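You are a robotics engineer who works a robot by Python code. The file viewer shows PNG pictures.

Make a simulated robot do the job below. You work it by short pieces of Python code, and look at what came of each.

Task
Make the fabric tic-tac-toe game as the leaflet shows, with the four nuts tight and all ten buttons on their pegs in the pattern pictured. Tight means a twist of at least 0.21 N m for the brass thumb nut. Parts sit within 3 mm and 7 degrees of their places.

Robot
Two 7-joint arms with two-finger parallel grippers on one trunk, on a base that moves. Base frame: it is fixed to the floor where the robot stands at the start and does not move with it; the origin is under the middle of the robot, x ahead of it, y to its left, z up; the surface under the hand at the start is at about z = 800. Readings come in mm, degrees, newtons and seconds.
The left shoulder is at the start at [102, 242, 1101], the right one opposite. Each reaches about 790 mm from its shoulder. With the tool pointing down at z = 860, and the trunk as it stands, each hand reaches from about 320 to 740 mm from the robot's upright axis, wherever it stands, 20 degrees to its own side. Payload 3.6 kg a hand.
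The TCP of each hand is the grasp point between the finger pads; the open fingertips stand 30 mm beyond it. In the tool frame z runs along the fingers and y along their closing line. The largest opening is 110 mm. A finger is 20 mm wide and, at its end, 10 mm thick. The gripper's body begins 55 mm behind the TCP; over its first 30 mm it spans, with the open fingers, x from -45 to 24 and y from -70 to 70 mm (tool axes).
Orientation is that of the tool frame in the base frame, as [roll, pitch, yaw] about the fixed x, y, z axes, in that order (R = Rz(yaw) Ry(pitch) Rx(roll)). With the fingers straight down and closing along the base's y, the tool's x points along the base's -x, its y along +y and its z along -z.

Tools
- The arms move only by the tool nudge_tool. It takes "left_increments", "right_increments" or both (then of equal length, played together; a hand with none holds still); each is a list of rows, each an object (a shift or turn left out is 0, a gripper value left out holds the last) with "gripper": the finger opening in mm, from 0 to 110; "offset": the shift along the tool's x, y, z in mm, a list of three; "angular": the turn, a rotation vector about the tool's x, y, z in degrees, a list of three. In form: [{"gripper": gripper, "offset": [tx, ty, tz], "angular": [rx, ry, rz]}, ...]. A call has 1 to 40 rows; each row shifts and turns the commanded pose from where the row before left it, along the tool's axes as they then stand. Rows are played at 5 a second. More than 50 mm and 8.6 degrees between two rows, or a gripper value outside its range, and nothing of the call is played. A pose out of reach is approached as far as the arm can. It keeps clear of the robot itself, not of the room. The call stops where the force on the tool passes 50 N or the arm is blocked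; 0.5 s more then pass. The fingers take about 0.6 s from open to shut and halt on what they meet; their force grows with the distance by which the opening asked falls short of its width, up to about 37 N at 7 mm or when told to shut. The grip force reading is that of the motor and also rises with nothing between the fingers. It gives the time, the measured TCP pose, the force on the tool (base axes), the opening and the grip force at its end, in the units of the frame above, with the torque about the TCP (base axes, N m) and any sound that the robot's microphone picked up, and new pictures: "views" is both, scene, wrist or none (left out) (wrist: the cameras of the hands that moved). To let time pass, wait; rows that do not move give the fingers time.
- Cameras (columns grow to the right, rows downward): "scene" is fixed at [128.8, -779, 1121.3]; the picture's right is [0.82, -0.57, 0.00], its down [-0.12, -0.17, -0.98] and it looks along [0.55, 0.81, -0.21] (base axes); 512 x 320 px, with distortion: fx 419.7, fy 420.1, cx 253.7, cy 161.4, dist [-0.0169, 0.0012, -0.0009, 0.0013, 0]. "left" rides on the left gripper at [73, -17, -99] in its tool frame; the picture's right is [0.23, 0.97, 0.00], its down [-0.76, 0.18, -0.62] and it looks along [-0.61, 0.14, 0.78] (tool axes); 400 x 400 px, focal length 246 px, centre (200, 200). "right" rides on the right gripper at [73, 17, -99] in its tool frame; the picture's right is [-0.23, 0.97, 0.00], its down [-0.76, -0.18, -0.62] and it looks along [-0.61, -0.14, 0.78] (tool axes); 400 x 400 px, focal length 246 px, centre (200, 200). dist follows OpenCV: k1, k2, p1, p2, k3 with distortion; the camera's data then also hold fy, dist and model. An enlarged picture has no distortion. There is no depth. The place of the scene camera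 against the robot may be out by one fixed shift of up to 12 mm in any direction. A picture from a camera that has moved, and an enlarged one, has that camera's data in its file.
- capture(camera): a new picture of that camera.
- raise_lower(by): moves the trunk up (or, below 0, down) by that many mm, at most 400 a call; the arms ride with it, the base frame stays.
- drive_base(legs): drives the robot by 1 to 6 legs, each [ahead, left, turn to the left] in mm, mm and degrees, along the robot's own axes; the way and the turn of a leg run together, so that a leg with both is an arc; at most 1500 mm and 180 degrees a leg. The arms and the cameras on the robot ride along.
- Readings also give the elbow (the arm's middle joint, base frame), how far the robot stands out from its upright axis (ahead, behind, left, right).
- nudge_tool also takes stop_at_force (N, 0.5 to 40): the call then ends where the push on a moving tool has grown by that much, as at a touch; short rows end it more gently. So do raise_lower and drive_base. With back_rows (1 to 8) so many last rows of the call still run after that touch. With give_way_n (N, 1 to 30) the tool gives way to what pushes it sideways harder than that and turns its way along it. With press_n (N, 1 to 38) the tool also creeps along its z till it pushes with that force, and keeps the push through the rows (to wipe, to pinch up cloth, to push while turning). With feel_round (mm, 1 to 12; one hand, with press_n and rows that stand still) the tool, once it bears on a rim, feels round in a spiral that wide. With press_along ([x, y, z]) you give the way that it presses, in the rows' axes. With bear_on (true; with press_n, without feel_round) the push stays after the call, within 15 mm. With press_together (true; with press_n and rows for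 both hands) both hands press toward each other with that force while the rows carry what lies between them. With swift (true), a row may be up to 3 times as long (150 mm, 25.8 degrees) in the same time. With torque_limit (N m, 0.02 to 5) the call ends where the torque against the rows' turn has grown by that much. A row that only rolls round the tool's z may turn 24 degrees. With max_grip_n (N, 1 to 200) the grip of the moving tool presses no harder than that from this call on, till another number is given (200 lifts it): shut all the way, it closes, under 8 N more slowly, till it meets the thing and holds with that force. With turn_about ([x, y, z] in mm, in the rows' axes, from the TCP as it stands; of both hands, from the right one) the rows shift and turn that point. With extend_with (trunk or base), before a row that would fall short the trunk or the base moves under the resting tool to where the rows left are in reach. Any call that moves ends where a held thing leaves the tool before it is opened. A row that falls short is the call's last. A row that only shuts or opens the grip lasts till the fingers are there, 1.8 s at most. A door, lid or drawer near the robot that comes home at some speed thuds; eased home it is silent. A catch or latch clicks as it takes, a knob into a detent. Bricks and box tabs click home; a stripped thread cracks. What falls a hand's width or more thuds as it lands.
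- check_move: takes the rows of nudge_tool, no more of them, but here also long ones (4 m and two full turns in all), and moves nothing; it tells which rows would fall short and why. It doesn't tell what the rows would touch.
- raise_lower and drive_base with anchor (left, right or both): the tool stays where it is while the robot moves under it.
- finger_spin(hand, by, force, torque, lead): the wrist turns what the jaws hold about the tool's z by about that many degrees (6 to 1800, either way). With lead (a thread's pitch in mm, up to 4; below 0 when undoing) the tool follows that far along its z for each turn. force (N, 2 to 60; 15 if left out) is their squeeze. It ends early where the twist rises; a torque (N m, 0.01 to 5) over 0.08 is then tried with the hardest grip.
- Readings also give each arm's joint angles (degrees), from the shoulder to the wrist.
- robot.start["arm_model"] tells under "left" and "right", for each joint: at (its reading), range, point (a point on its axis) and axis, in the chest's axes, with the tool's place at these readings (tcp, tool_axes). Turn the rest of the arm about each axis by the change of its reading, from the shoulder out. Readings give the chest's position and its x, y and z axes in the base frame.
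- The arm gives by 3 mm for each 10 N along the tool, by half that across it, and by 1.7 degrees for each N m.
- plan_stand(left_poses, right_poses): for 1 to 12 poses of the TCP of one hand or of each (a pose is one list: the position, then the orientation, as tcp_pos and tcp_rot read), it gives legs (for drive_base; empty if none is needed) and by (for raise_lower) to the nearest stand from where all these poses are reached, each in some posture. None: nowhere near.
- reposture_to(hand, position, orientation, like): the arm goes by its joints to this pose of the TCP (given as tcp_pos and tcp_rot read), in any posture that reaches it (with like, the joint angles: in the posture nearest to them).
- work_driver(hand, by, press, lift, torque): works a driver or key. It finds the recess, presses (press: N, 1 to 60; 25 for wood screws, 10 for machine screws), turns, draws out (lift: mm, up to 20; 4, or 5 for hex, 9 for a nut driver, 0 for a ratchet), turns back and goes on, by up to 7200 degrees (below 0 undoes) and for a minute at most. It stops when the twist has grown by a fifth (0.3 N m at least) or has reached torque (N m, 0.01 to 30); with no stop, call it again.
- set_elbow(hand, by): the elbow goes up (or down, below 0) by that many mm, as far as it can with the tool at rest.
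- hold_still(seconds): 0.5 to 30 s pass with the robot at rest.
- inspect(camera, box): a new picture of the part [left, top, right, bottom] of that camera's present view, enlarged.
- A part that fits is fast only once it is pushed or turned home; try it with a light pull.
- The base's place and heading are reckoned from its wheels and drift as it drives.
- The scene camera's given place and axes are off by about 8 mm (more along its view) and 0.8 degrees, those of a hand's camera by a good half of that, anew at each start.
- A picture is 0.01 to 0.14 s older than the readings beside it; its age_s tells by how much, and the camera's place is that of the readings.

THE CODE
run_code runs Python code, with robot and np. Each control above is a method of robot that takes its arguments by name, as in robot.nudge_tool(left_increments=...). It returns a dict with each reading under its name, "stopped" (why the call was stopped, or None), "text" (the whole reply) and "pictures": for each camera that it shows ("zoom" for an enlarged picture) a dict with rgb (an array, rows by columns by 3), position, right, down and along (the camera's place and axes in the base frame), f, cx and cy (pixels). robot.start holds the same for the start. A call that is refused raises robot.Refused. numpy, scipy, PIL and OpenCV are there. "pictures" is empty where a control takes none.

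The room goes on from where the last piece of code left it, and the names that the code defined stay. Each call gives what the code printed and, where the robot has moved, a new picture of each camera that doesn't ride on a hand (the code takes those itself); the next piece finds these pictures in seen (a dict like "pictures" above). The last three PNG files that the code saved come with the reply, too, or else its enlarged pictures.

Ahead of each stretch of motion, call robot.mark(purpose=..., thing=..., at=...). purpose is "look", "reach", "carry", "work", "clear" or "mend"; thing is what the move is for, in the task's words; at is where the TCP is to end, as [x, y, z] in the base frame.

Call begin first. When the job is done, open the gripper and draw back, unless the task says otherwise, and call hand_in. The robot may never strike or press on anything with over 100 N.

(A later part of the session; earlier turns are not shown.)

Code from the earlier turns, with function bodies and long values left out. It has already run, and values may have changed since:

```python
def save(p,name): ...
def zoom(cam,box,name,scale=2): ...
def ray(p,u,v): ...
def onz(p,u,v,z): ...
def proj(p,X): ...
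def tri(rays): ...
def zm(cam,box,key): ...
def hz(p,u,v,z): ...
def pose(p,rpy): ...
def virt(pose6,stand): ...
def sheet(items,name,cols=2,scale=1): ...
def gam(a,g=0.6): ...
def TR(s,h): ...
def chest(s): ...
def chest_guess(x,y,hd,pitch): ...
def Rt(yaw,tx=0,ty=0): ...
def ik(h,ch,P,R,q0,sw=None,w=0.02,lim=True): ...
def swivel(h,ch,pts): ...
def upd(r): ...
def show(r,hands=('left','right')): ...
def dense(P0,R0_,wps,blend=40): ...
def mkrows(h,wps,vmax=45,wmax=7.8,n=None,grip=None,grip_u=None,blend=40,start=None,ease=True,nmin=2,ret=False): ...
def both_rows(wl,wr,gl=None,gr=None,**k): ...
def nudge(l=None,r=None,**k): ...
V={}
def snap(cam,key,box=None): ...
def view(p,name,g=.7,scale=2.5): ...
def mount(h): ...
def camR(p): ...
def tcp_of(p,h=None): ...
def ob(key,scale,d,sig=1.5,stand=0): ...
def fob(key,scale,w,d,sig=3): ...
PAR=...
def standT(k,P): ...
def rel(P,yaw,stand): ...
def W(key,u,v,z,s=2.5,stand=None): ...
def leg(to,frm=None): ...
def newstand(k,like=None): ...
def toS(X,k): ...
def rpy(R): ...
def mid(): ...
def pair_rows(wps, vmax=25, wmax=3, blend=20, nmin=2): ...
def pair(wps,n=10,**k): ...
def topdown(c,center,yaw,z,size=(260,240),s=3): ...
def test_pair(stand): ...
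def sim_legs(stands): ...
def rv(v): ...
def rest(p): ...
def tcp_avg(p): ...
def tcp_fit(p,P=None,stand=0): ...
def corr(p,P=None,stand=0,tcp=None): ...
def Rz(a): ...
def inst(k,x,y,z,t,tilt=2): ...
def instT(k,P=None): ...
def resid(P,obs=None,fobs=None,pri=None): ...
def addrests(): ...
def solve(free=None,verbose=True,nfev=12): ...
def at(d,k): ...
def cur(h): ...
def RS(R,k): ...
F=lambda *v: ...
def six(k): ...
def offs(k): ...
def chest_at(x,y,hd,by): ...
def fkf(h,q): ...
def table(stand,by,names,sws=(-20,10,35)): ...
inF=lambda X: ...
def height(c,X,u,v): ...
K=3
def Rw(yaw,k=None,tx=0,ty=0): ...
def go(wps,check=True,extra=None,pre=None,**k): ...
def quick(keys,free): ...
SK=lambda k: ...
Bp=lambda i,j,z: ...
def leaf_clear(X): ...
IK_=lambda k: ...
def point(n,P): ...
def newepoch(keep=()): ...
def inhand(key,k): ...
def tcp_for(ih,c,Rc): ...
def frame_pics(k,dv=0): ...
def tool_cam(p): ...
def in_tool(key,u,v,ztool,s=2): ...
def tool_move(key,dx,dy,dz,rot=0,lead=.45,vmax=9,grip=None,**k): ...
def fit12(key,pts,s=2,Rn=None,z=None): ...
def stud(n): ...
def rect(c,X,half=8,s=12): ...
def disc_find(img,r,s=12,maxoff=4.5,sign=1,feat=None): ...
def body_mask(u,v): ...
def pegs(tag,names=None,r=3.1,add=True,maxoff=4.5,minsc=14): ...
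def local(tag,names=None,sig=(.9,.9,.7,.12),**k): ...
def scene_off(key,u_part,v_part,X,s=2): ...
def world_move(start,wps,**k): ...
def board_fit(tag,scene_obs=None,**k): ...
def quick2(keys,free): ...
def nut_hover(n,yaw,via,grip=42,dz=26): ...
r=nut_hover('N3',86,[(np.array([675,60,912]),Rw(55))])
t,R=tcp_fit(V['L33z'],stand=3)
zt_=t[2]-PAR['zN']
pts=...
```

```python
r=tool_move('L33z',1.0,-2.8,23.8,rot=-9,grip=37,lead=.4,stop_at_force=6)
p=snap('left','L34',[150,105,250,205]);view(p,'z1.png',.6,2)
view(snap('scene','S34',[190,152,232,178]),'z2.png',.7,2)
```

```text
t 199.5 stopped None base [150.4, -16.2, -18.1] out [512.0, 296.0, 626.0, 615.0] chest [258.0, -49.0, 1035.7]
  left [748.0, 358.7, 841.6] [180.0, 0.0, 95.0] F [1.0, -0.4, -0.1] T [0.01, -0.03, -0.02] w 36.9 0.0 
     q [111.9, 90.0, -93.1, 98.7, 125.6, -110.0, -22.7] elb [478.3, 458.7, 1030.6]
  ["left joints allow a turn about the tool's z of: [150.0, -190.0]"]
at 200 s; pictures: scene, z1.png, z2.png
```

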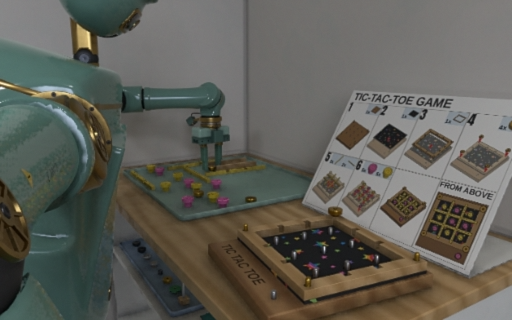

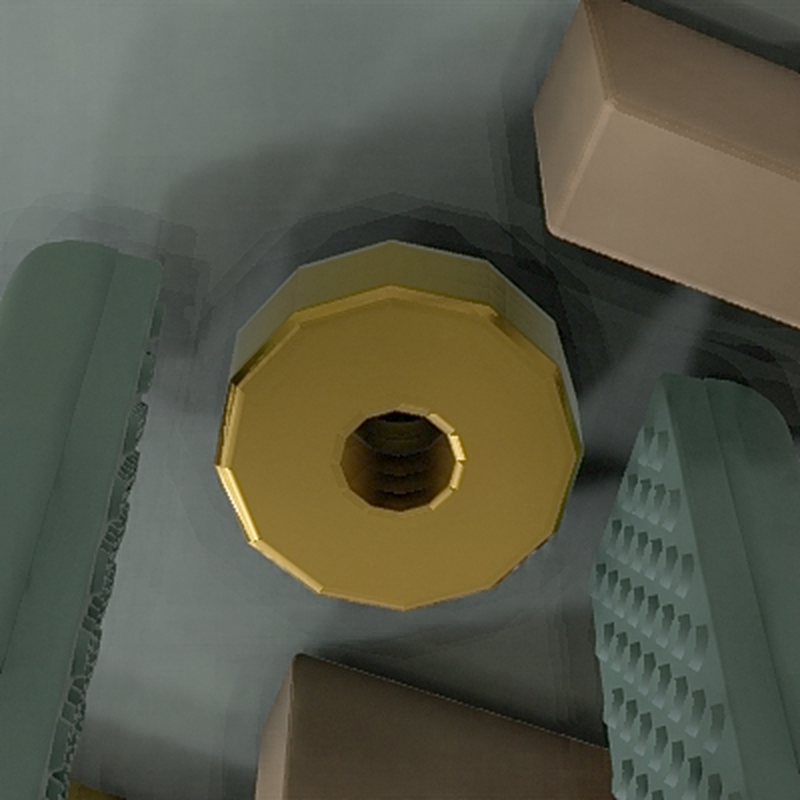

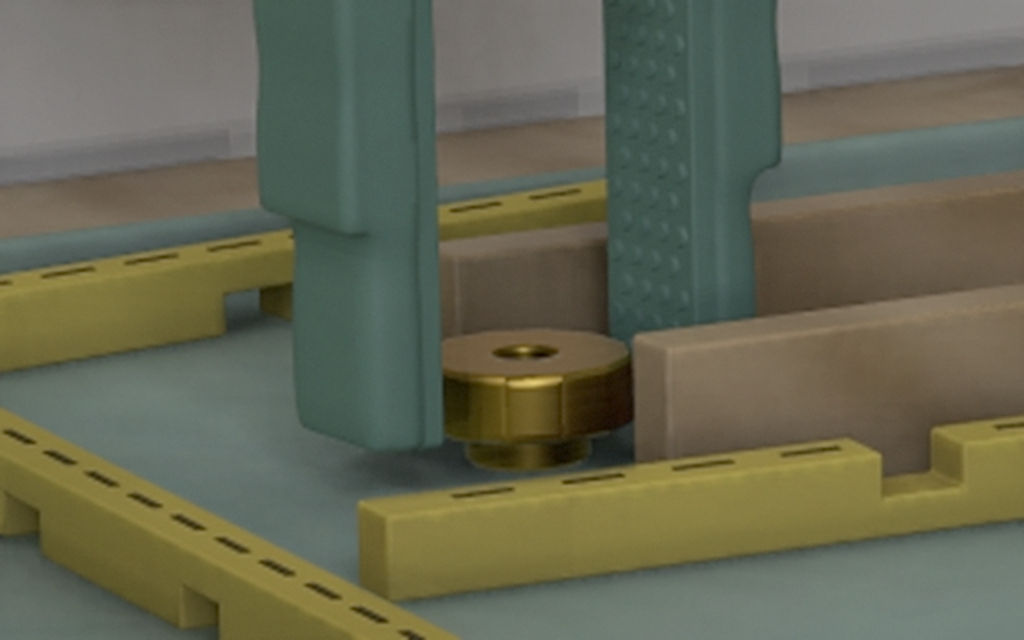

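```python
def nut_grab(key,u,v,dz=0):
    t,R=tcp_fit(V[key],stand=K);zt_=t[2]-PAR['zN'];c=in_tool(key,u,v,zt_);print('in tool',c)
    r=nudge([{'offset':[float(c[0]),float(c[1]),dz],'gripper':32},{'offset':[0,0,0]},{'gripper':0}]);show(r,('left',));return r
def nut_carry(sn,yaw,via,tag):
    t,R=cur('left');h=stud(sn)+[0,0,34.5+6]
    robot.mark(purpose='carry',thing='brass thumb nut',at=(stud(sn)+[0,0,28]).tolist())
    r=go([(t+[0,0,45],)]+via+[(h+[0,0,22],Rw(yaw)),(h,)],blend=[22]+[100]*len(via)+[16])
    if r: return nut_look(sn,tag)
def nut_look(sn,tag):
    t,R=local(tag+'p');X=point('s'+sn,PAR);print(t,'stud in tool',R.T@(X-t),rpy(R))
    view(snap('left',tag,[150,105,250,205]),'z1.png',.6,2)
    u,v=proj(corr(V['sall']),X+[0,0,5]);view(snap('scene',tag+'s',[u-26,v-16,u+26,v+16]),'z2.png',.7,2)
    return t,R
r=nut_grab('L34',399,460)
if 24<r['left_gripper_width']<29: T=nut_carry('NL',185,[(np.array([660,60,915]),Rw(135))],'L35')
```

```text
in tool [ 2.4  0.3 21.2]
t 200.3 stopped None base [150.4, -16.3, -18.1] out [511.0, 296.0, 629.0, 615.0] chest [258.0, -48.9, 1035.7]
  left [747.8, 361.2, 841.4] [-179.9, 0.0, 95.0] F [-0.5, -0.6, 0.1] T [0.02, -0.02, 0.03] w 25.9 36.7 
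     q [111.8, 90.2, -93.1, 98.2, 125.7, -110.1, -23.2] elb [474.5, 462.4, 1030.1]
  ["left joints allow a turn about the tool's z of: [140.0, -190.0]"]
t 204.1 stopped None base [150.4, -16.2, -18.1] out [481.0, 296.0, 300.0, 616.0] chest [258.4, -49.5, 1035.6]
  left [510.8, -199.0, 894.6] [-180.0, 0.3, -174.5] F [-0.3, -0.5, -0.2] T [-0.01, -0.01, 0.0] w 25.8 37.1 
     q [136.7, -0.3, -104.6, 105.7, 138.5, -82.9, 145.4] elb [605.5, 61.8, 1171.4]
  ["left joints allow a turn about the tool's z of: [360.0, -60.0]"]
pNL [-0.3 -0.3]; pNM [-0.1 -0.2]; pML [ 0.  -0.2]; pMM [ 0.1 -0.3]; 
 corr [0.25, 0.24, -0.05, 0.01, 0.03, -0.05] res [0.2, 0.7, -0.3, 0.1, 0.1, -0.3, 0.1, -0.5]
[ 510.5 -203.8  894.9] stud in tool [ 1.8  1.6 39.6] [-179.99, 0.32, -175.01]
at 204 s; pictures: scene, pegs.png, z1.png, z2.png
```

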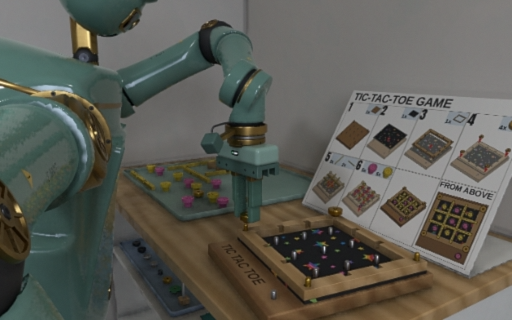

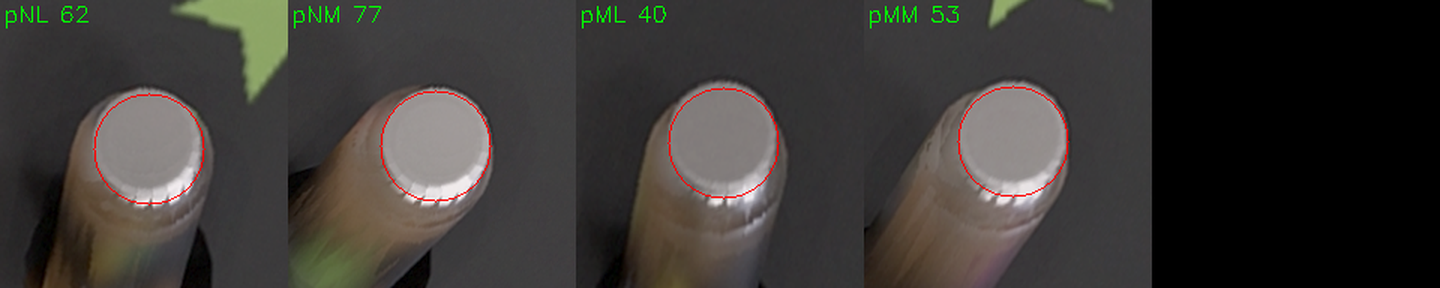

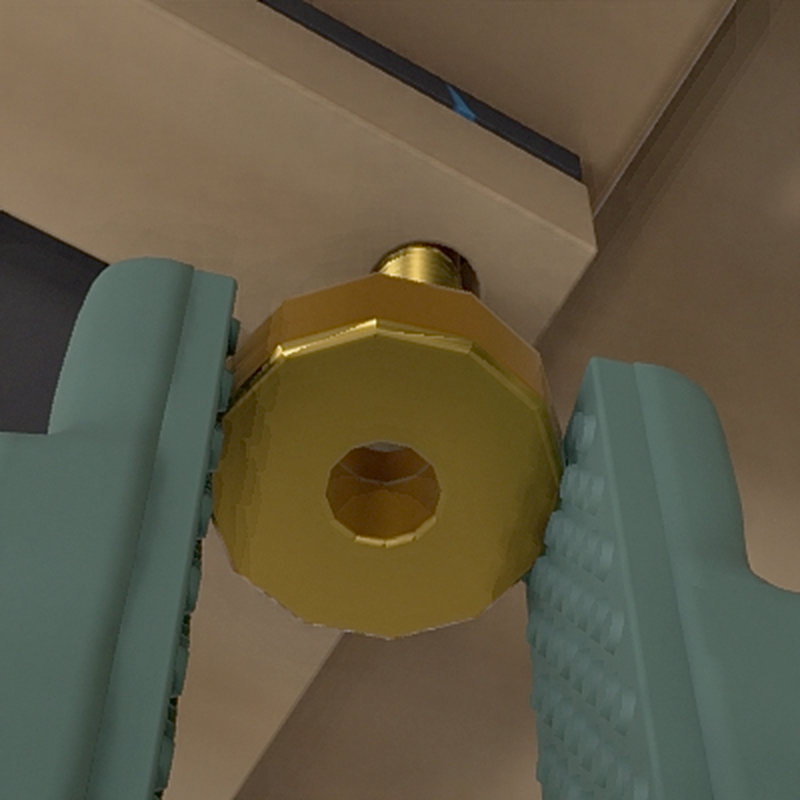

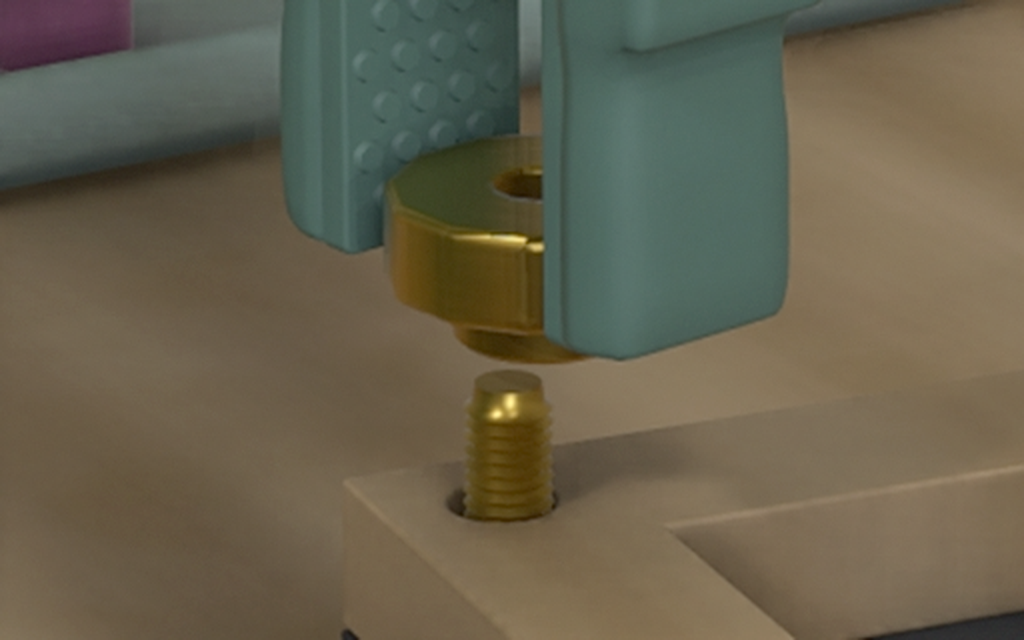

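```python
def nut_align(T,sn,key,u,v,tag,depth=21):
    t,R=T;n_=in_tool(key,u,v,depth);X=point('s'+sn,PAR);yaw=rpy(R)[2];R2=Rt(yaw)
    p=X-R2@[n_[0],n_[1],depth+14];p[2]+=1.5;print('nut in tool',n_,'move',R.T@(p-t))
    r=go([(p+[0,0,1.5],R2),(p,)],start=(t,R),vmax=3,blend=1,nmin=3)
    return n_,nut_look(sn,tag)
n_,T=nut_align(T,'NL','L35',384,491,'L36')
```

```text
nut in tool [-0.4 -0.2 21. ] move [1.9 1.8 3.1]
t 204.9 stopped None base [150.4, -16.3, -18.1] out [480.0, 296.0, 300.0, 616.0] chest [258.2, -49.5, 1035.7]
  left [508.4, -196.5, 891.9] [-180.0, 0.3, -174.5] F [-0.8, 0.3, -0.3] T [0.0, 0.01, 0.01] w 25.8 37.4 
     q [136.6, -0.3, -104.8, 106.5, 138.0, -82.3, 145.9] elb [609.8, 55.7, 1173.6]
  ["left joints allow a turn about the tool's z of: [360.0, -60.0]"]
pNL [-0.5 -0.3]; pNM [-0.5 -0.1]; pML [-0.5 -0.4]; pMM [-0.3 -0.2]; 
 corr [0.37, 0.3, 0.2, 0.0, 0.02, -0.0] res [0.1, 0.3, -0.4, 0.2, 0.5, 0.1, -0.0, -0.8]
[ 508.  -201.9  892.4] stud in tool [-0.6 -0.6 37.2] [-179.97, 0.31, -174.99]
at 205 s; pictures: scene, pegs.png, z1.png, z2.png
```

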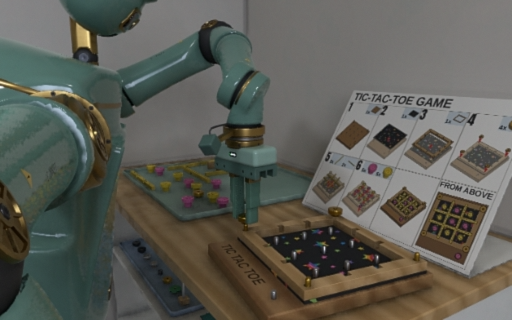

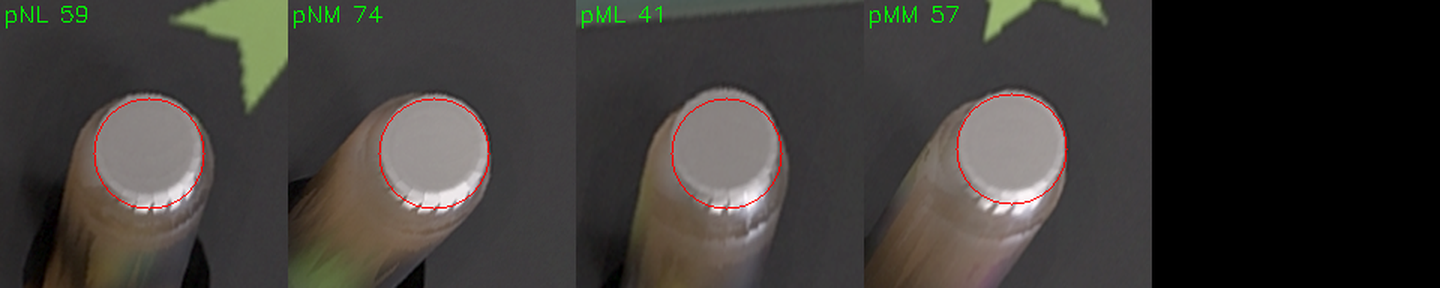

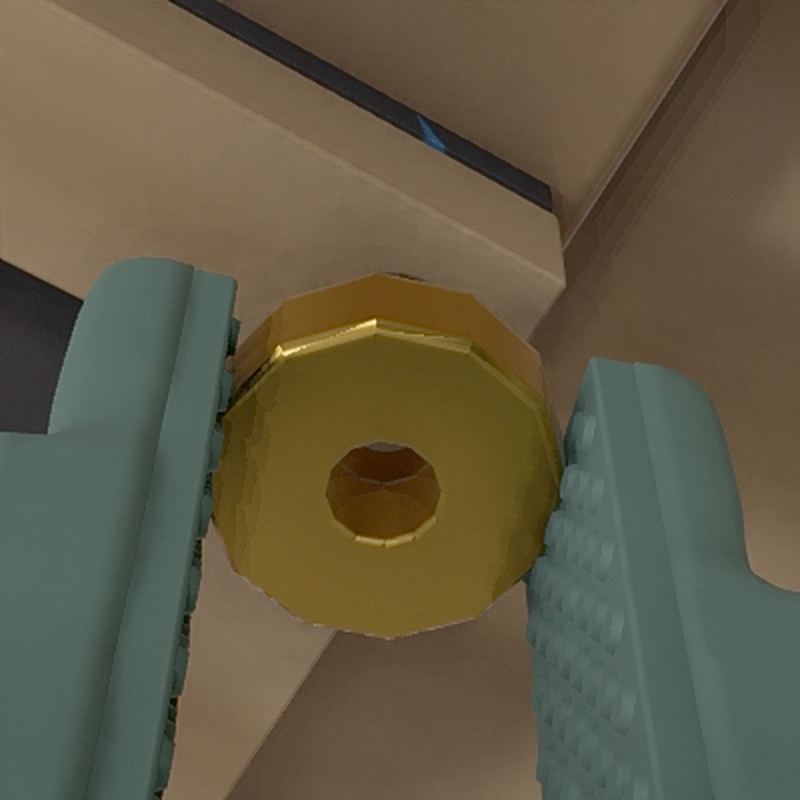

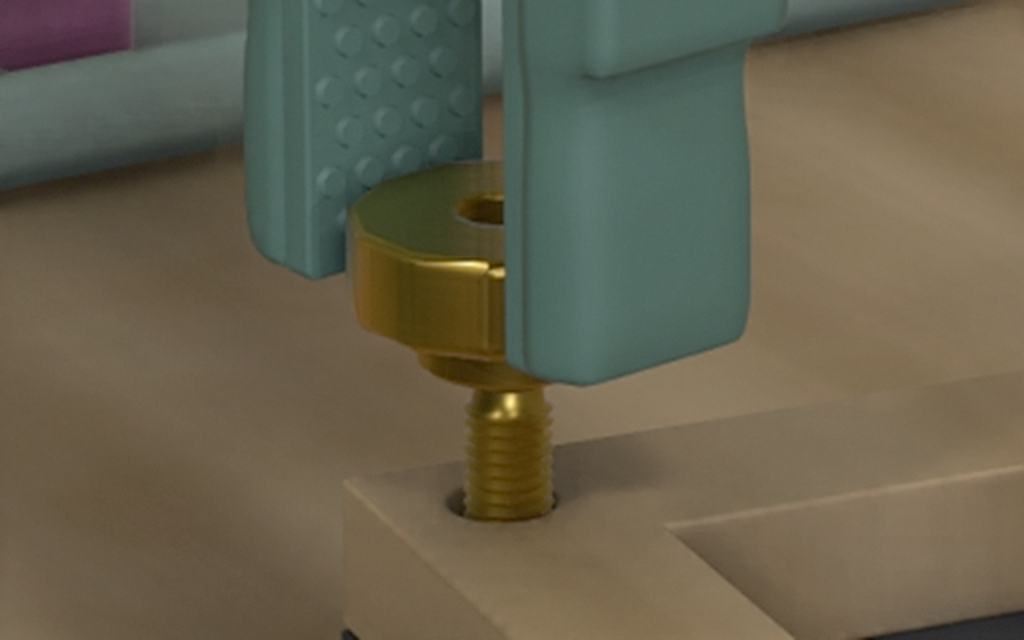

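```python
def turn_rows(total,rate=23.5):
    n=2
    while True:
        w=np.ones(n);w[0]=.55;w[-1]=.45
        if w.sum()*rate>=abs(total): break
        n+=1
    return [{'angular':[0,0,round(float(a),3)]} for a in w/w.sum()*total]
def brief(r): print('t',r['t'],r['left_tcp_pos'],r['left_tcp_rot'],'F',r['left_contact_force'],'T',r['left_wrist_torque'],'w',r['left_gripper_width'],r['left_grasp_force'],'j',r['left_joint angles'][4:],'elb',r['left_elbow'],r['stopped'] or '',[l for l in r['text'].split('\n') if not l.startswith(('t:','left','right','trunk travel','robot x','stands out','chest ','stopped'))])
def nut_start(T,sn,n_,first=270):
    t,R=T;X=point('s'+sn,PAR);d=R.T@(X-t)-n_
    robot.mark(purpose='work',thing='brass thumb nut',at=(stud(sn)+[0,0,24]).tolist())
    r=nudge([{'offset':[float(d[0]),float(d[1]),0]}]+[{'offset':[0,0,0]}]*4,press_n=5);brief(r)
    sink=cur('left')[0][2]+PAR['S%dz'%K]-PAR['zs']-n_[2];print('nut top above stud tip',sink)
    if sink<9.8:
        r=nudge(turn_rows(first),press_n=4,turn_about=[float(n_[0]),float(n_[1]),0],torque_limit=.15);brief(r);return True
ok=nut_start(T,'NL',n_)
view(snap('left','L37',[150,105,250,205]),'z1.png',.6,2);view(snap('scene','S37',[220,210,272,242]),'z2.png',.7,2)
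```

```text
t 206.2 [510.4, -197.2, 883.3] [-179.9, 0.4, -174.4] F [0.8, -0.1, 1.8] T [0.02, -0.02, 0.01] w 25.0 36.8 j [136.5, -81.4, 146.0] elb [604.3, 58.5, 1167.8]  []
nut top above stud tip 8.333093062651642
t 209.3 [511.0, -197.6, 883.7] [-179.9, -0.1, -84.5] F [2.1, 1.9, 4.4] T [0.18, -0.12, 0.02] w 25.0 36.7 j [142.9, -150.5, -80.1] elb [629.0, 45.6, 961.7]  []
at 209 s; pictures: scene, z1.png, z2.png
```

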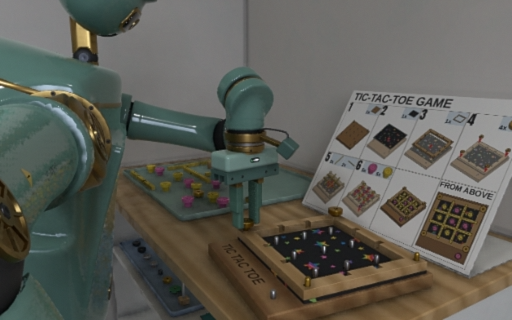

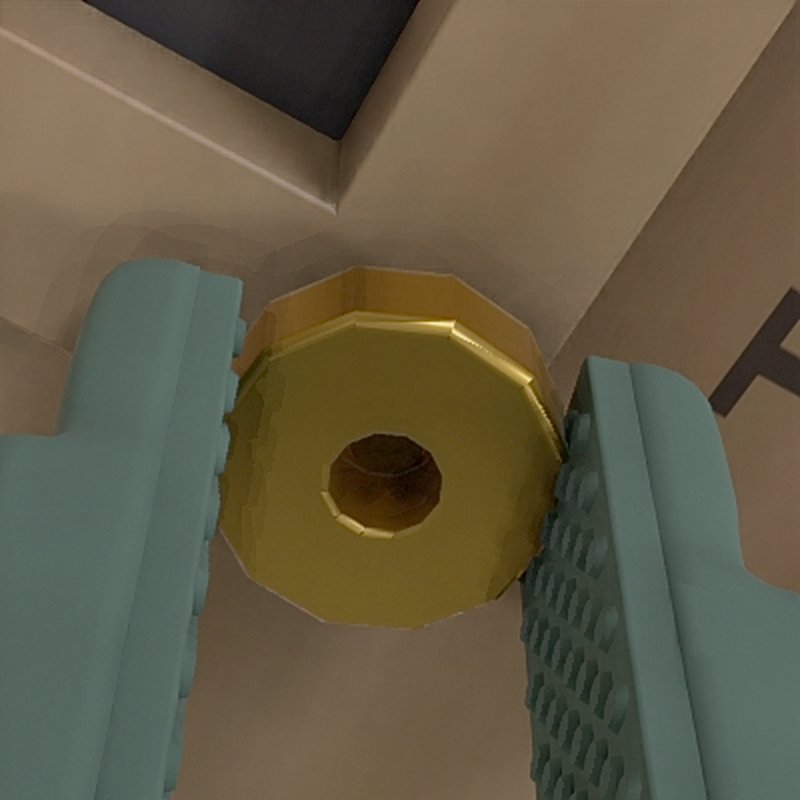

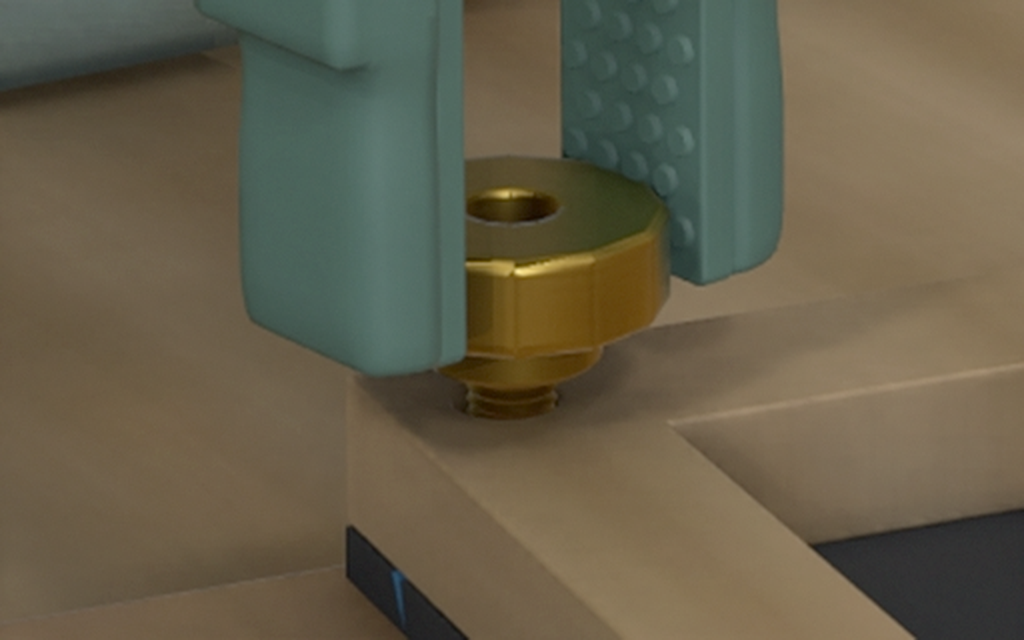

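```python
X=point('sNL',PAR);print('nut top',scene_off('S37',512,205,X))
def stroke(deg=270,shift=(0,0,0),limit=.15,rate=23.5,fwd=None,back=None):
    rows=turn_rows(-(back or deg));rows[0]['offset']=[float(x) for x in shift]
    r=nudge([{'gripper':34}]+rows+[{'gripper':0}]);brief(r)
    r=nudge(turn_rows(fwd or deg,rate),press_n=3,torque_limit=limit);brief(r);return r
r=stroke(shift=(0,0,0))
view(snap('scene','S38',[220,210,272,242]),'z1.png',.7,2)
if not r['stopped']:
    r=stroke()
    view(snap('scene','S39',[220,210,272,242]),'z2.png',.7,2);view(snap('left','L39',[150,105,250,205]),'z3.png',.6,2)
```

```text
nut top (0.42154830911419394, array([ 0.8, -0.6,  0. ]), np.float64(862.6128645498723))
t 213.6 [510.4, -196.4, 879.9] [-179.7, 0.0, -173.9] F [-0.2, 3.3, 0.0] T [0.0, 0.02, 0.02] w 25.0 36.8 j [141.7, -69.1, 136.5] elb [579.9, 51.8, 1208.8]  []
t 216.7 [510.6, -197.6, 879.4] [-179.9, -0.3, -84.2] F [1.4, -1.2, 1.0] T [-0.08, -0.19, 0.0] w 25.0 37.1 j [137.1, -139.4, -88.1] elb [634.1, 52.6, 980.5]  []
t 220.7 [509.7, -197.0, 878.9] [-179.9, -0.2, -174.3] F [-0.6, 0.2, -0.9] T [0.02, 0.02, 0.01] w 25.0 36.7 j [142.6, -67.8, 134.8] elb [577.9, 49.6, 1207.6]  []
t 223.7 [510.5, -196.3, 877.4] [-179.9, 0.0, -84.5] F [3.2, -1.0, 1.0] T [-0.02, 0.04, 0.01] w 25.0 37.6 j [136.7, -138.2, -88.9] elb [633.0, 53.1, 983.7]  []
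at 224 s; pictures: scene, z1.png, z2.png, z3.png
```

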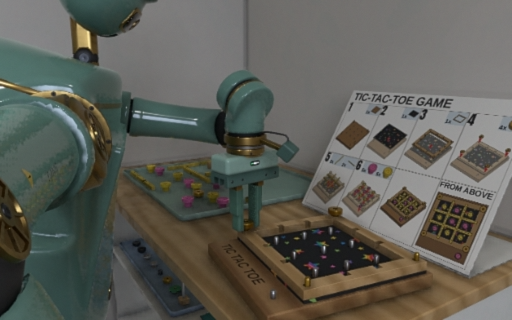

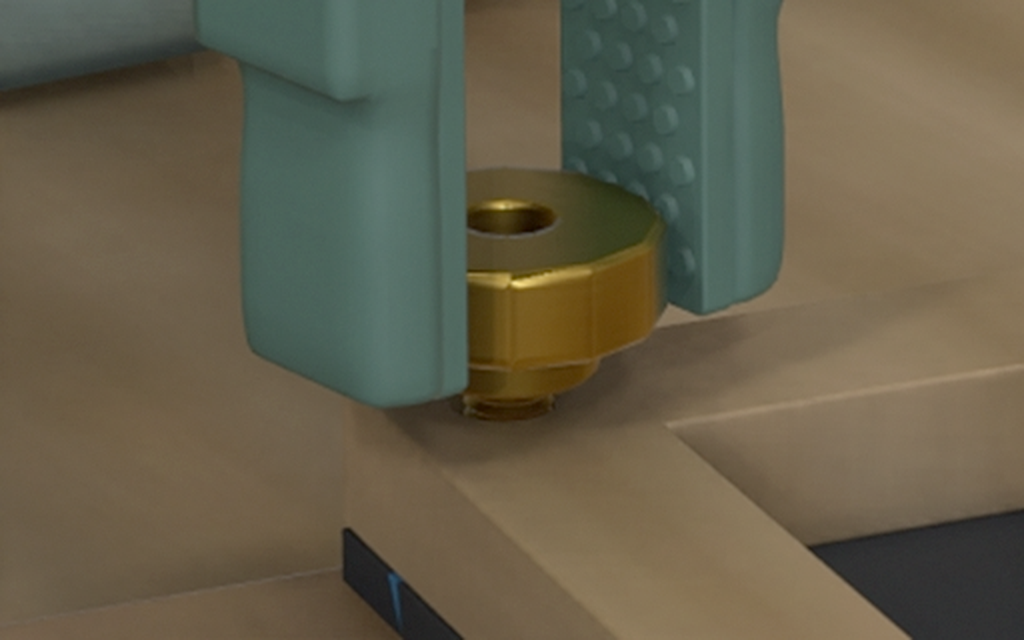

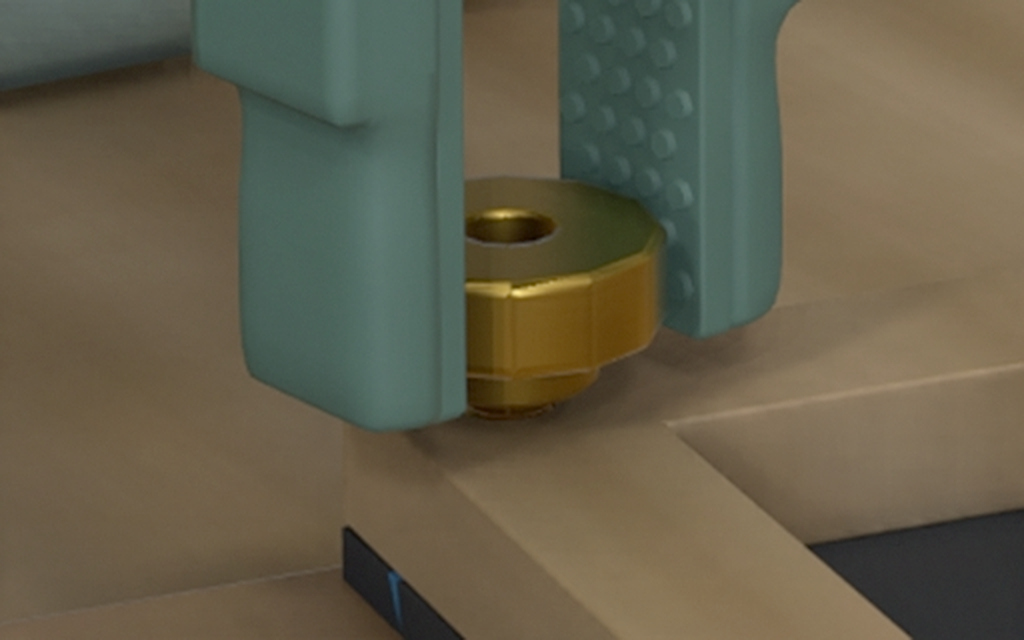

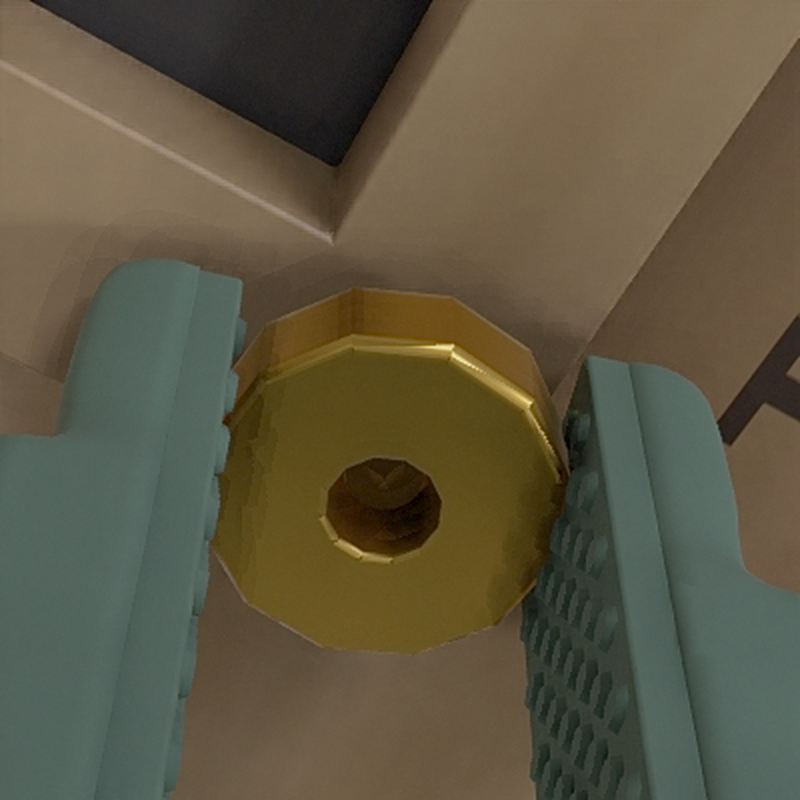

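```python
r=stroke(shift=(0,0,-3.3))
if not r['stopped']: r=stroke(shift=(0,0,-1.2),fwd=240)
view(snap('scene','S40',[220,210,272,242]),'z1.png',.7,2);view(snap('left','L40',[150,105,250,205]),'z2.png',.6,2)
```

```text
Traceback (most recent call last):
  File "code92", line 2, in <module>
    r=stroke(shift=(0,0,-3.3))
  File "code91", line 5, in stroke
    r=nudge([{'gripper':34}]+rows+[{'gripper':0}]);brief(r)
  File "code16", line 7, in nudge
    res=upd(robot.nudge_tool(**a,**k));LOG.append(res);return res
            ~~~~~~~~~~~~~~~~^^^^^^^^^
Refused: row 2 steps farther than a row can; nothing moved
at 224 s; pictures: scene
```

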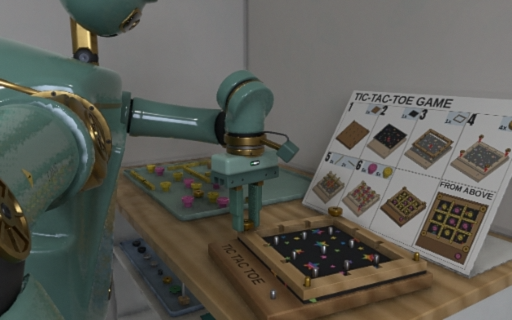

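```python
def stroke(deg=270,shift=(0,0,0),limit=.15,rate=23.5,fwd=None,back=None):
    rows=[{'offset':[float(x) for x in shift],'angular':[0,0,-8]}]+turn_rows(-(back or deg)+8)
    r=nudge([{'gripper':34}]+rows+[{'gripper':0}]);brief(r)
    r=nudge(turn_rows(fwd or deg,rate),press_n=3,torque_limit=limit);brief(r);return r
r=stroke(shift=(0,0,-3.3))
if not r['stopped']: r=stroke(shift=(0,0,-1.2),fwd=240)
view(snap('scene','S40',[220,210,272,242]),'z1.png',.7,2);view(snap('left','L40',[150,105,250,205]),'z2.png',.6,2)
```

```text
t 227.9 [508.6, -195.9, 880.0] [179.9, 0.0, -174.1] F [0.8, 0.6, 1.4] T [-0.02, -0.04, 0.0] w 25.0 36.9 j [143.6, -67.0, 134.2] elb [574.1, 47.0, 1213.2]  []
t 231.0 [510.7, -197.7, 878.9] [-180.0, -0.3, -84.3] F [1.2, -2.5, 0.5] T [-0.05, -0.02, 0.01] w 25.0 36.8 j [136.4, -137.3, -89.3] elb [633.6, 50.5, 981.2]  []
t 235.2 [509.3, -196.7, 880.0] [-179.9, 0.0, -174.3] F [0.1, 0.5, 0.5] T [0.1, 0.01, -0.01] w 25.0 37.1 j [142.3, -67.9, 135.0] elb [578.3, 47.8, 1209.3]  []
t 238.0 [511.9, -196.4, 880.0] [-180.0, -0.2, -54.5] F [2.8, -0.6, 0.7] T [0.07, 0.08, 0.03] w 25.0 36.1 j [133.8, -129.5, -64.9] elb [640.4, 54.5, 1004.8]  []
at 238 s; pictures: scene, z1.png, z2.png
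```

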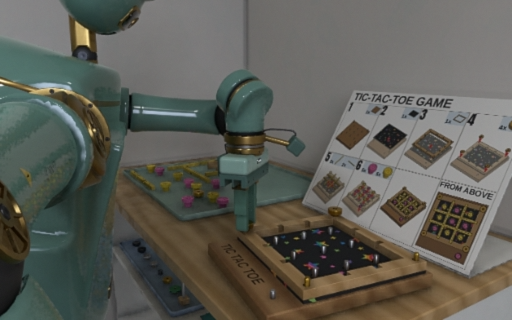

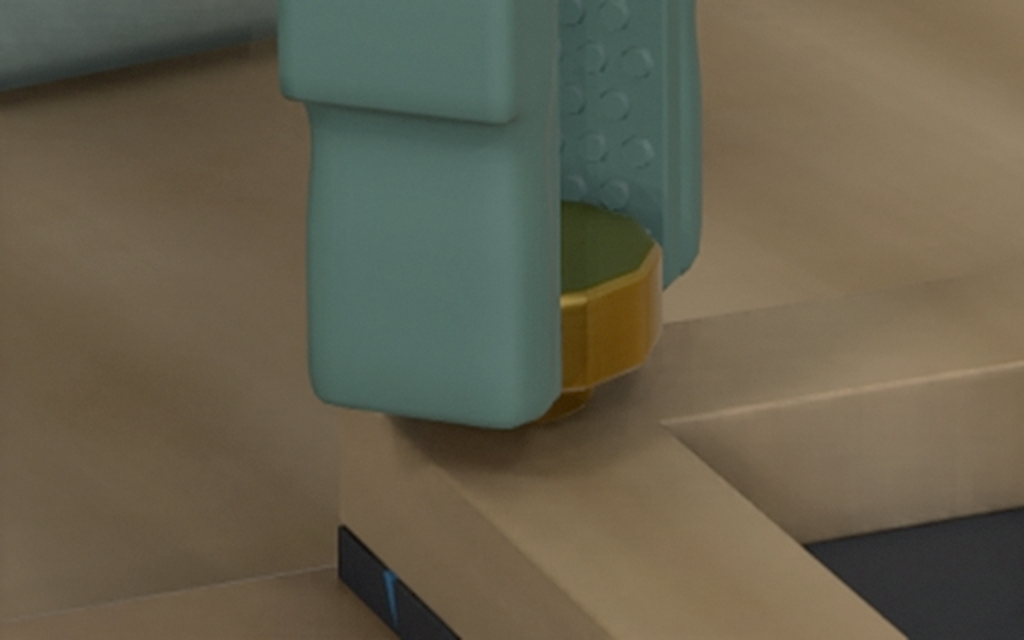

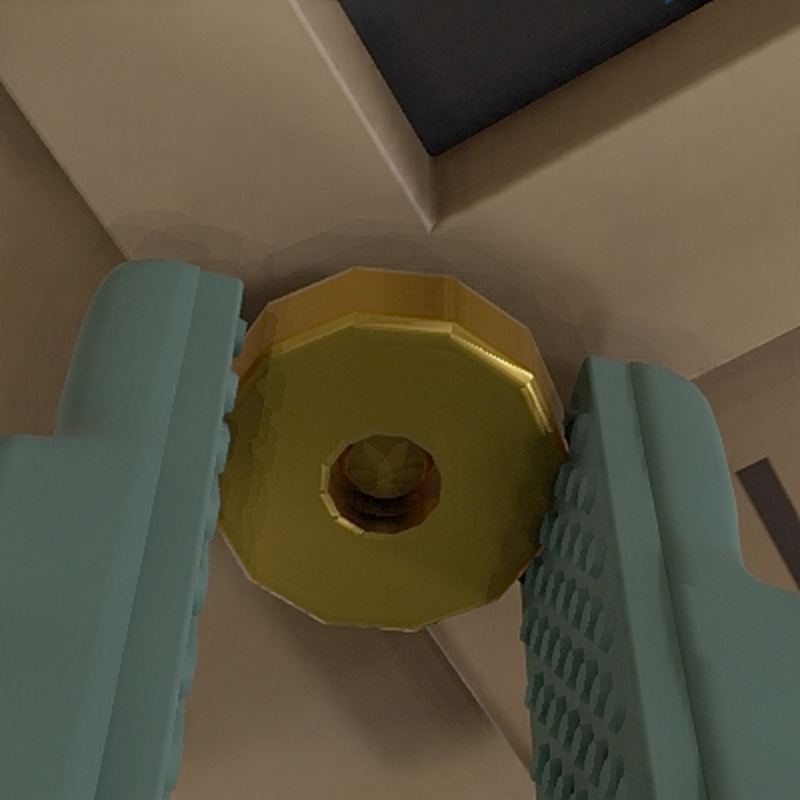

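```python
r=nudge(turn_rows(105,7),press_n=3,torque_limit=.28);brief(r)
if not r['stopped']:
    r=stroke(back=180,shift=(0,0,-.8),fwd=180,rate=7,limit=.28)
view(snap('scene','S41',[220,210,272,242]),'z1.png',.7,2);view(snap('left','L41',[150,105,250,205]),'z2.png',.6,2)
```

```text
t 241.6 [510.6, -196.3, 878.3] [179.9, -0.2, -159.6] F [1.9, 2.0, 1.8] T [0.05, -0.01, 0.06] w 25.0 36.6 j [147.6, -160.0, -147.9] elb [617.7, 42.7, 943.5]  []
t 244.9 [510.1, -196.4, 878.6] [179.7, 0.1, 20.6] F [0.5, -0.9, 0.4] T [-0.03, 0.01, 0.0] w 25.0 36.9 j [131.7, -95.5, -9.3] elb [631.5, 65.4, 1110.9]  []
t 246.8 [510.4, -196.0, 878.5] [179.8, 0.2, -13.8] F [-0.8, 1.8, 1.8] T [-0.02, 0.0, -0.29] w 25.0 37.4 j [131.5, -104.4, -38.7] elb [640.1, 60.6, 1084.0] stopped in row 7 (left hand): the torque grew by the amount asked; the commanded pose is now the measured one []
at 247 s; pictures: scene, z1.png, z2.png
```

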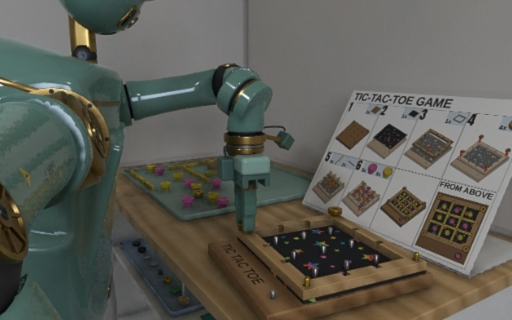

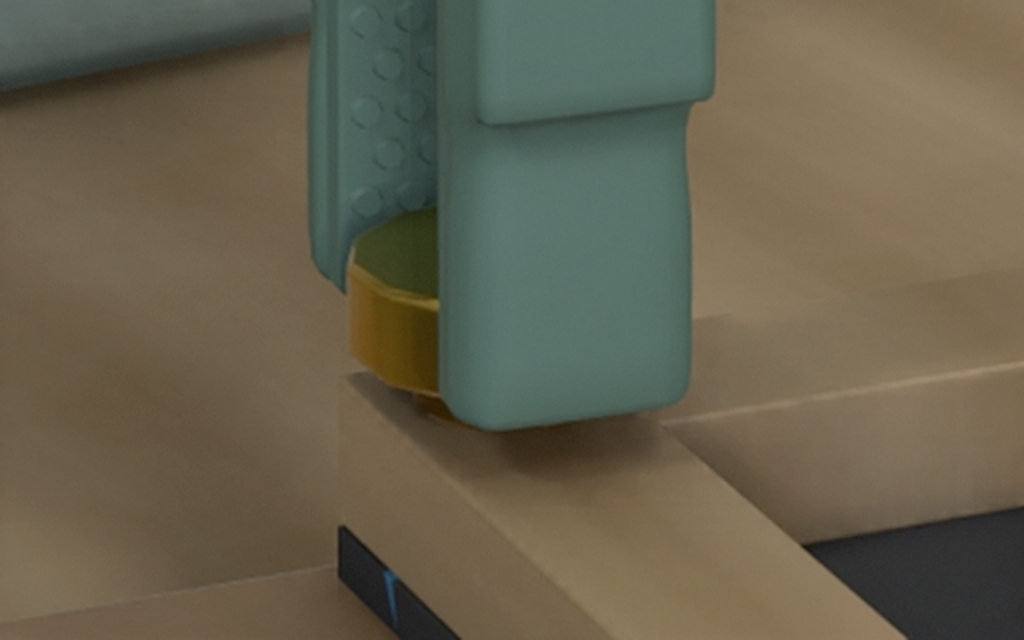

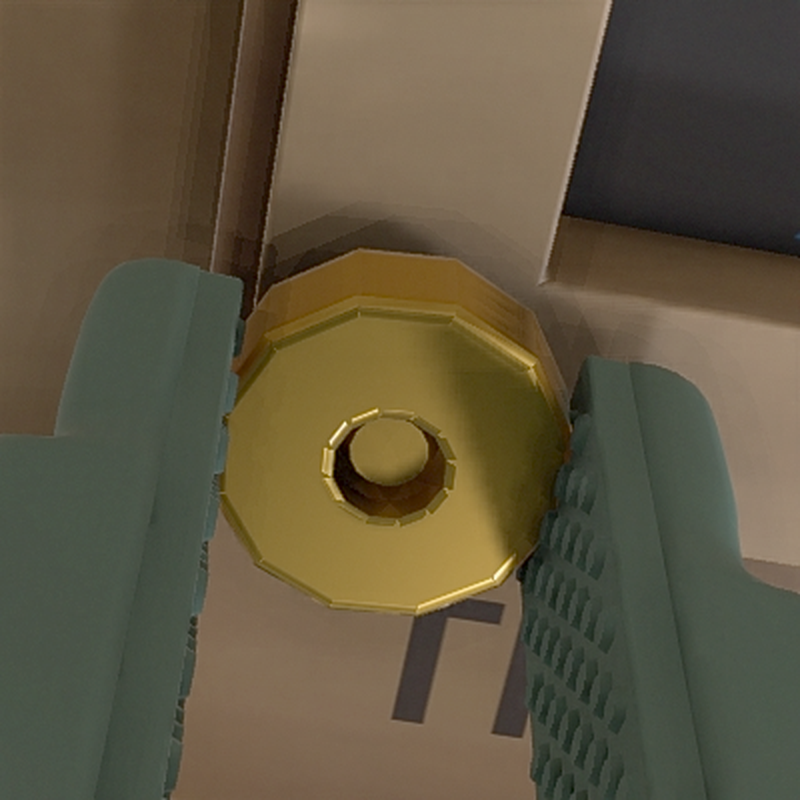

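```python
for i in range(8):
    r=nudge([{'angular':[0,0,1.2]}]);brief(r)
    if r['left_wrist_torque'][2]>=.27: break
```

```text
t 247.3 [510.4, -196.0, 878.5] [179.8, 0.2, -13.8] F [0.0, 0.0, 2.4] T [-0.06, -0.01, 0.15] w 25.0 37.2 j [131.5, -104.4, -38.7] elb [638.7, 62.2, 1081.9]  []
t 247.7 [510.2, -195.9, 878.5] [179.9, 0.1, -15.1] F [1.7, -0.2, 1.6] T [0.01, -0.06, 0.41] w 25.0 37.7 j [131.5, -104.7, -39.7] elb [639.2, 62.3, 1084.6]  []
at 248 s; pictures: scene
```

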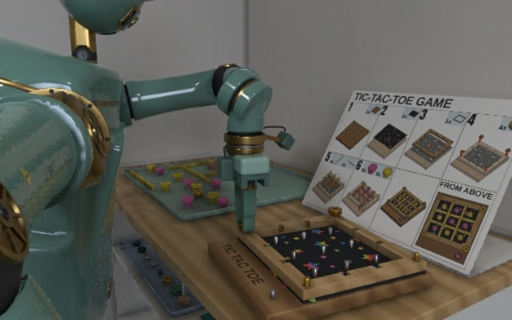

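```python
def nut_hover(n,yaw,via,grip=42,dz=26):
    N=toS(point(n,PAR),K);g=np.array([N[0],N[1],PAR['zN']-9.5+30-PAR['S%dz'%K]])
    t,R=cur('left');robot.mark(purpose='reach',thing='brass thumb nut',at=g.tolist())
    return go([(t+[0,0,32],R)]+via+[(g+[0,0,dz+28],Rw(yaw)),(g+[0,0,dz],)],blend=[16]+[110]*len(via)+[20],pre=[{'gripper':grip}])
table((121,-153,-22),-70,['N1','sFR','sNR','A','A put','B','C','D','C put'],sws=(-10,15))
r=nut_hover('N2',86,[])
if r:
    view(snap('left','L42',[120,70,280,230]),'z1.png',.7,2);view(snap('left','L42z',[165,112,235,182]),'z2.png',.6,2)
```

```text
(121, -153, -22) -70 shoulder [ 334.6   21.7 1029.7]
  N1        d=276 | [135, 110, -110, 137, 131, -124, 103] e0 z984 | [70, 112, -60, 137, 122, -90, 86] e0 z1100
  sFR       d=549 | [108, -4, -79, 60, 127, -123, 79] e0 z1031 | [120, -4, -100, 60, 138, -104, 68] e0 z1085
  sNR       d=445 | [105, -5, -79, 96, 133, -127, 98] e0 z1018 | [123, -4, -95, 96, 135, -99, 81] e0 z1106
  A         d=379 | [120, 135, -92, 113, 128, -122, 128] e0 z990 | [91, 136, -87, 113, 126, -92, 113] e0 z1091
  A put     d=429 | [103, 17, -79, 100, 130, -124, 50] e0 z1006 | [122, 17, -102, 100, 131, -96, 34] e0 z1097
  B         d=536 | [75, 81, -48, 65, 122, -118, 38] e0 z1007 | [153, 79, -147, 65, 133, -98, 28] e0 z1066
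  C         d=455 | [131, 108, -104, 93, 125, -121, 135] e0 z996 | [74, 109, -68, 93, 129, -94, 122] e0 z1081
  D         d=572 | [170, 94, -143, 49, 120, -114, 20] e3 z1016 | [22, 96, -17, 48, 135, -101, 12] e0 z1055
  C put     d=388 | [102, 23, -79, 111, 132, -125, 146] e0 z1003 | [124, 23, -102, 111, 130, -95, 128] e0 z1102
t 252.0 stopped None base [150.4, -16.2, -18.1] out [543.0, 296.0, 515.0, 615.0] chest [257.4, -49.0, 1039.1]
  left [670.0, 16.6, 866.2] [-179.9, 0.1, 85.8] F [0.3, 0.3, -0.9] T [-0.01, 0.03, 0.0] w 42.1 0.1 
     q [131.0, 45.2, -113.1, 118.7, 128.7, -91.8, 20.2] elb [627.9, 296.4, 1117.3]
  ["left joints allow a turn about the tool's z of: [240.0, -170.0]"]
at 252 s; pictures: scene, z1.png, z2.png
```

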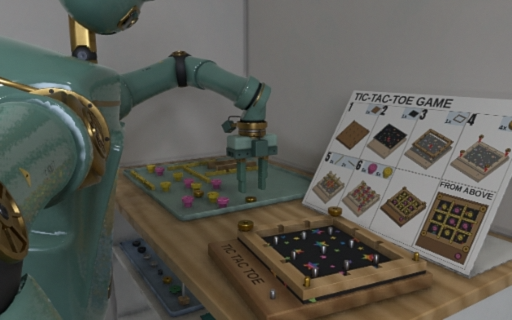

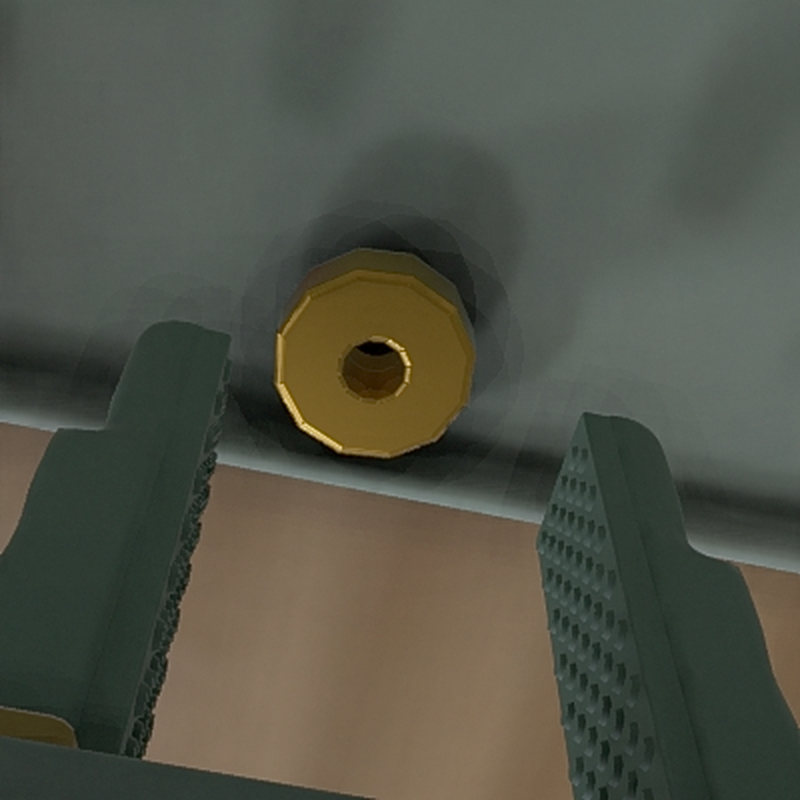

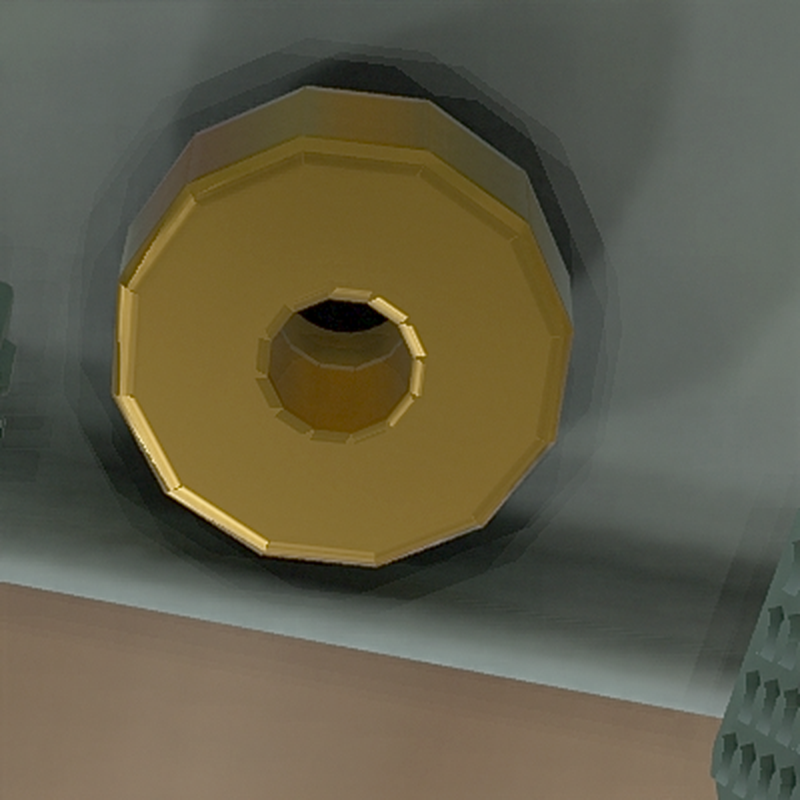

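```python
def nut_down(key,u,v,tag,rot=0):
    t,R=tcp_fit(V[key],stand=K);zt_=t[2]-PAR['zN'];c=in_tool(key,u,v,zt_);print('in tool',c)
    r=tool_move(key,c[0],c[1],zt_-20.7,rot=rot,grip=37,lead=.4,stop_at_force=6)
    view(snap('left',tag,[150,105,250,205]),'z1.png',.6,2);return r
r=nut_down('L42z',341,367,'L43')
```

```text
in tool [ 1.6 -3.2 45.6]
t 253.4 stopped None base [150.4, -16.2, -18.1] out [540.0, 296.0, 516.0, 616.0] chest [257.6, -49.1, 1039.1]
  left [666.0, 17.3, 841.8] [-179.8, 0.1, 85.8] F [0.5, -0.4, 0.0] T [0.0, 0.0, 0.01] w 36.6 0.0 
     q [127.7, 45.3, -113.8, 119.7, 124.2, -89.4, 20.8] elb [634.4, 295.4, 1103.5]
  ["left joints allow a turn about the tool's z of: [230.0, -170.0]"]
at 253 s; pictures: scene, z1.png
```

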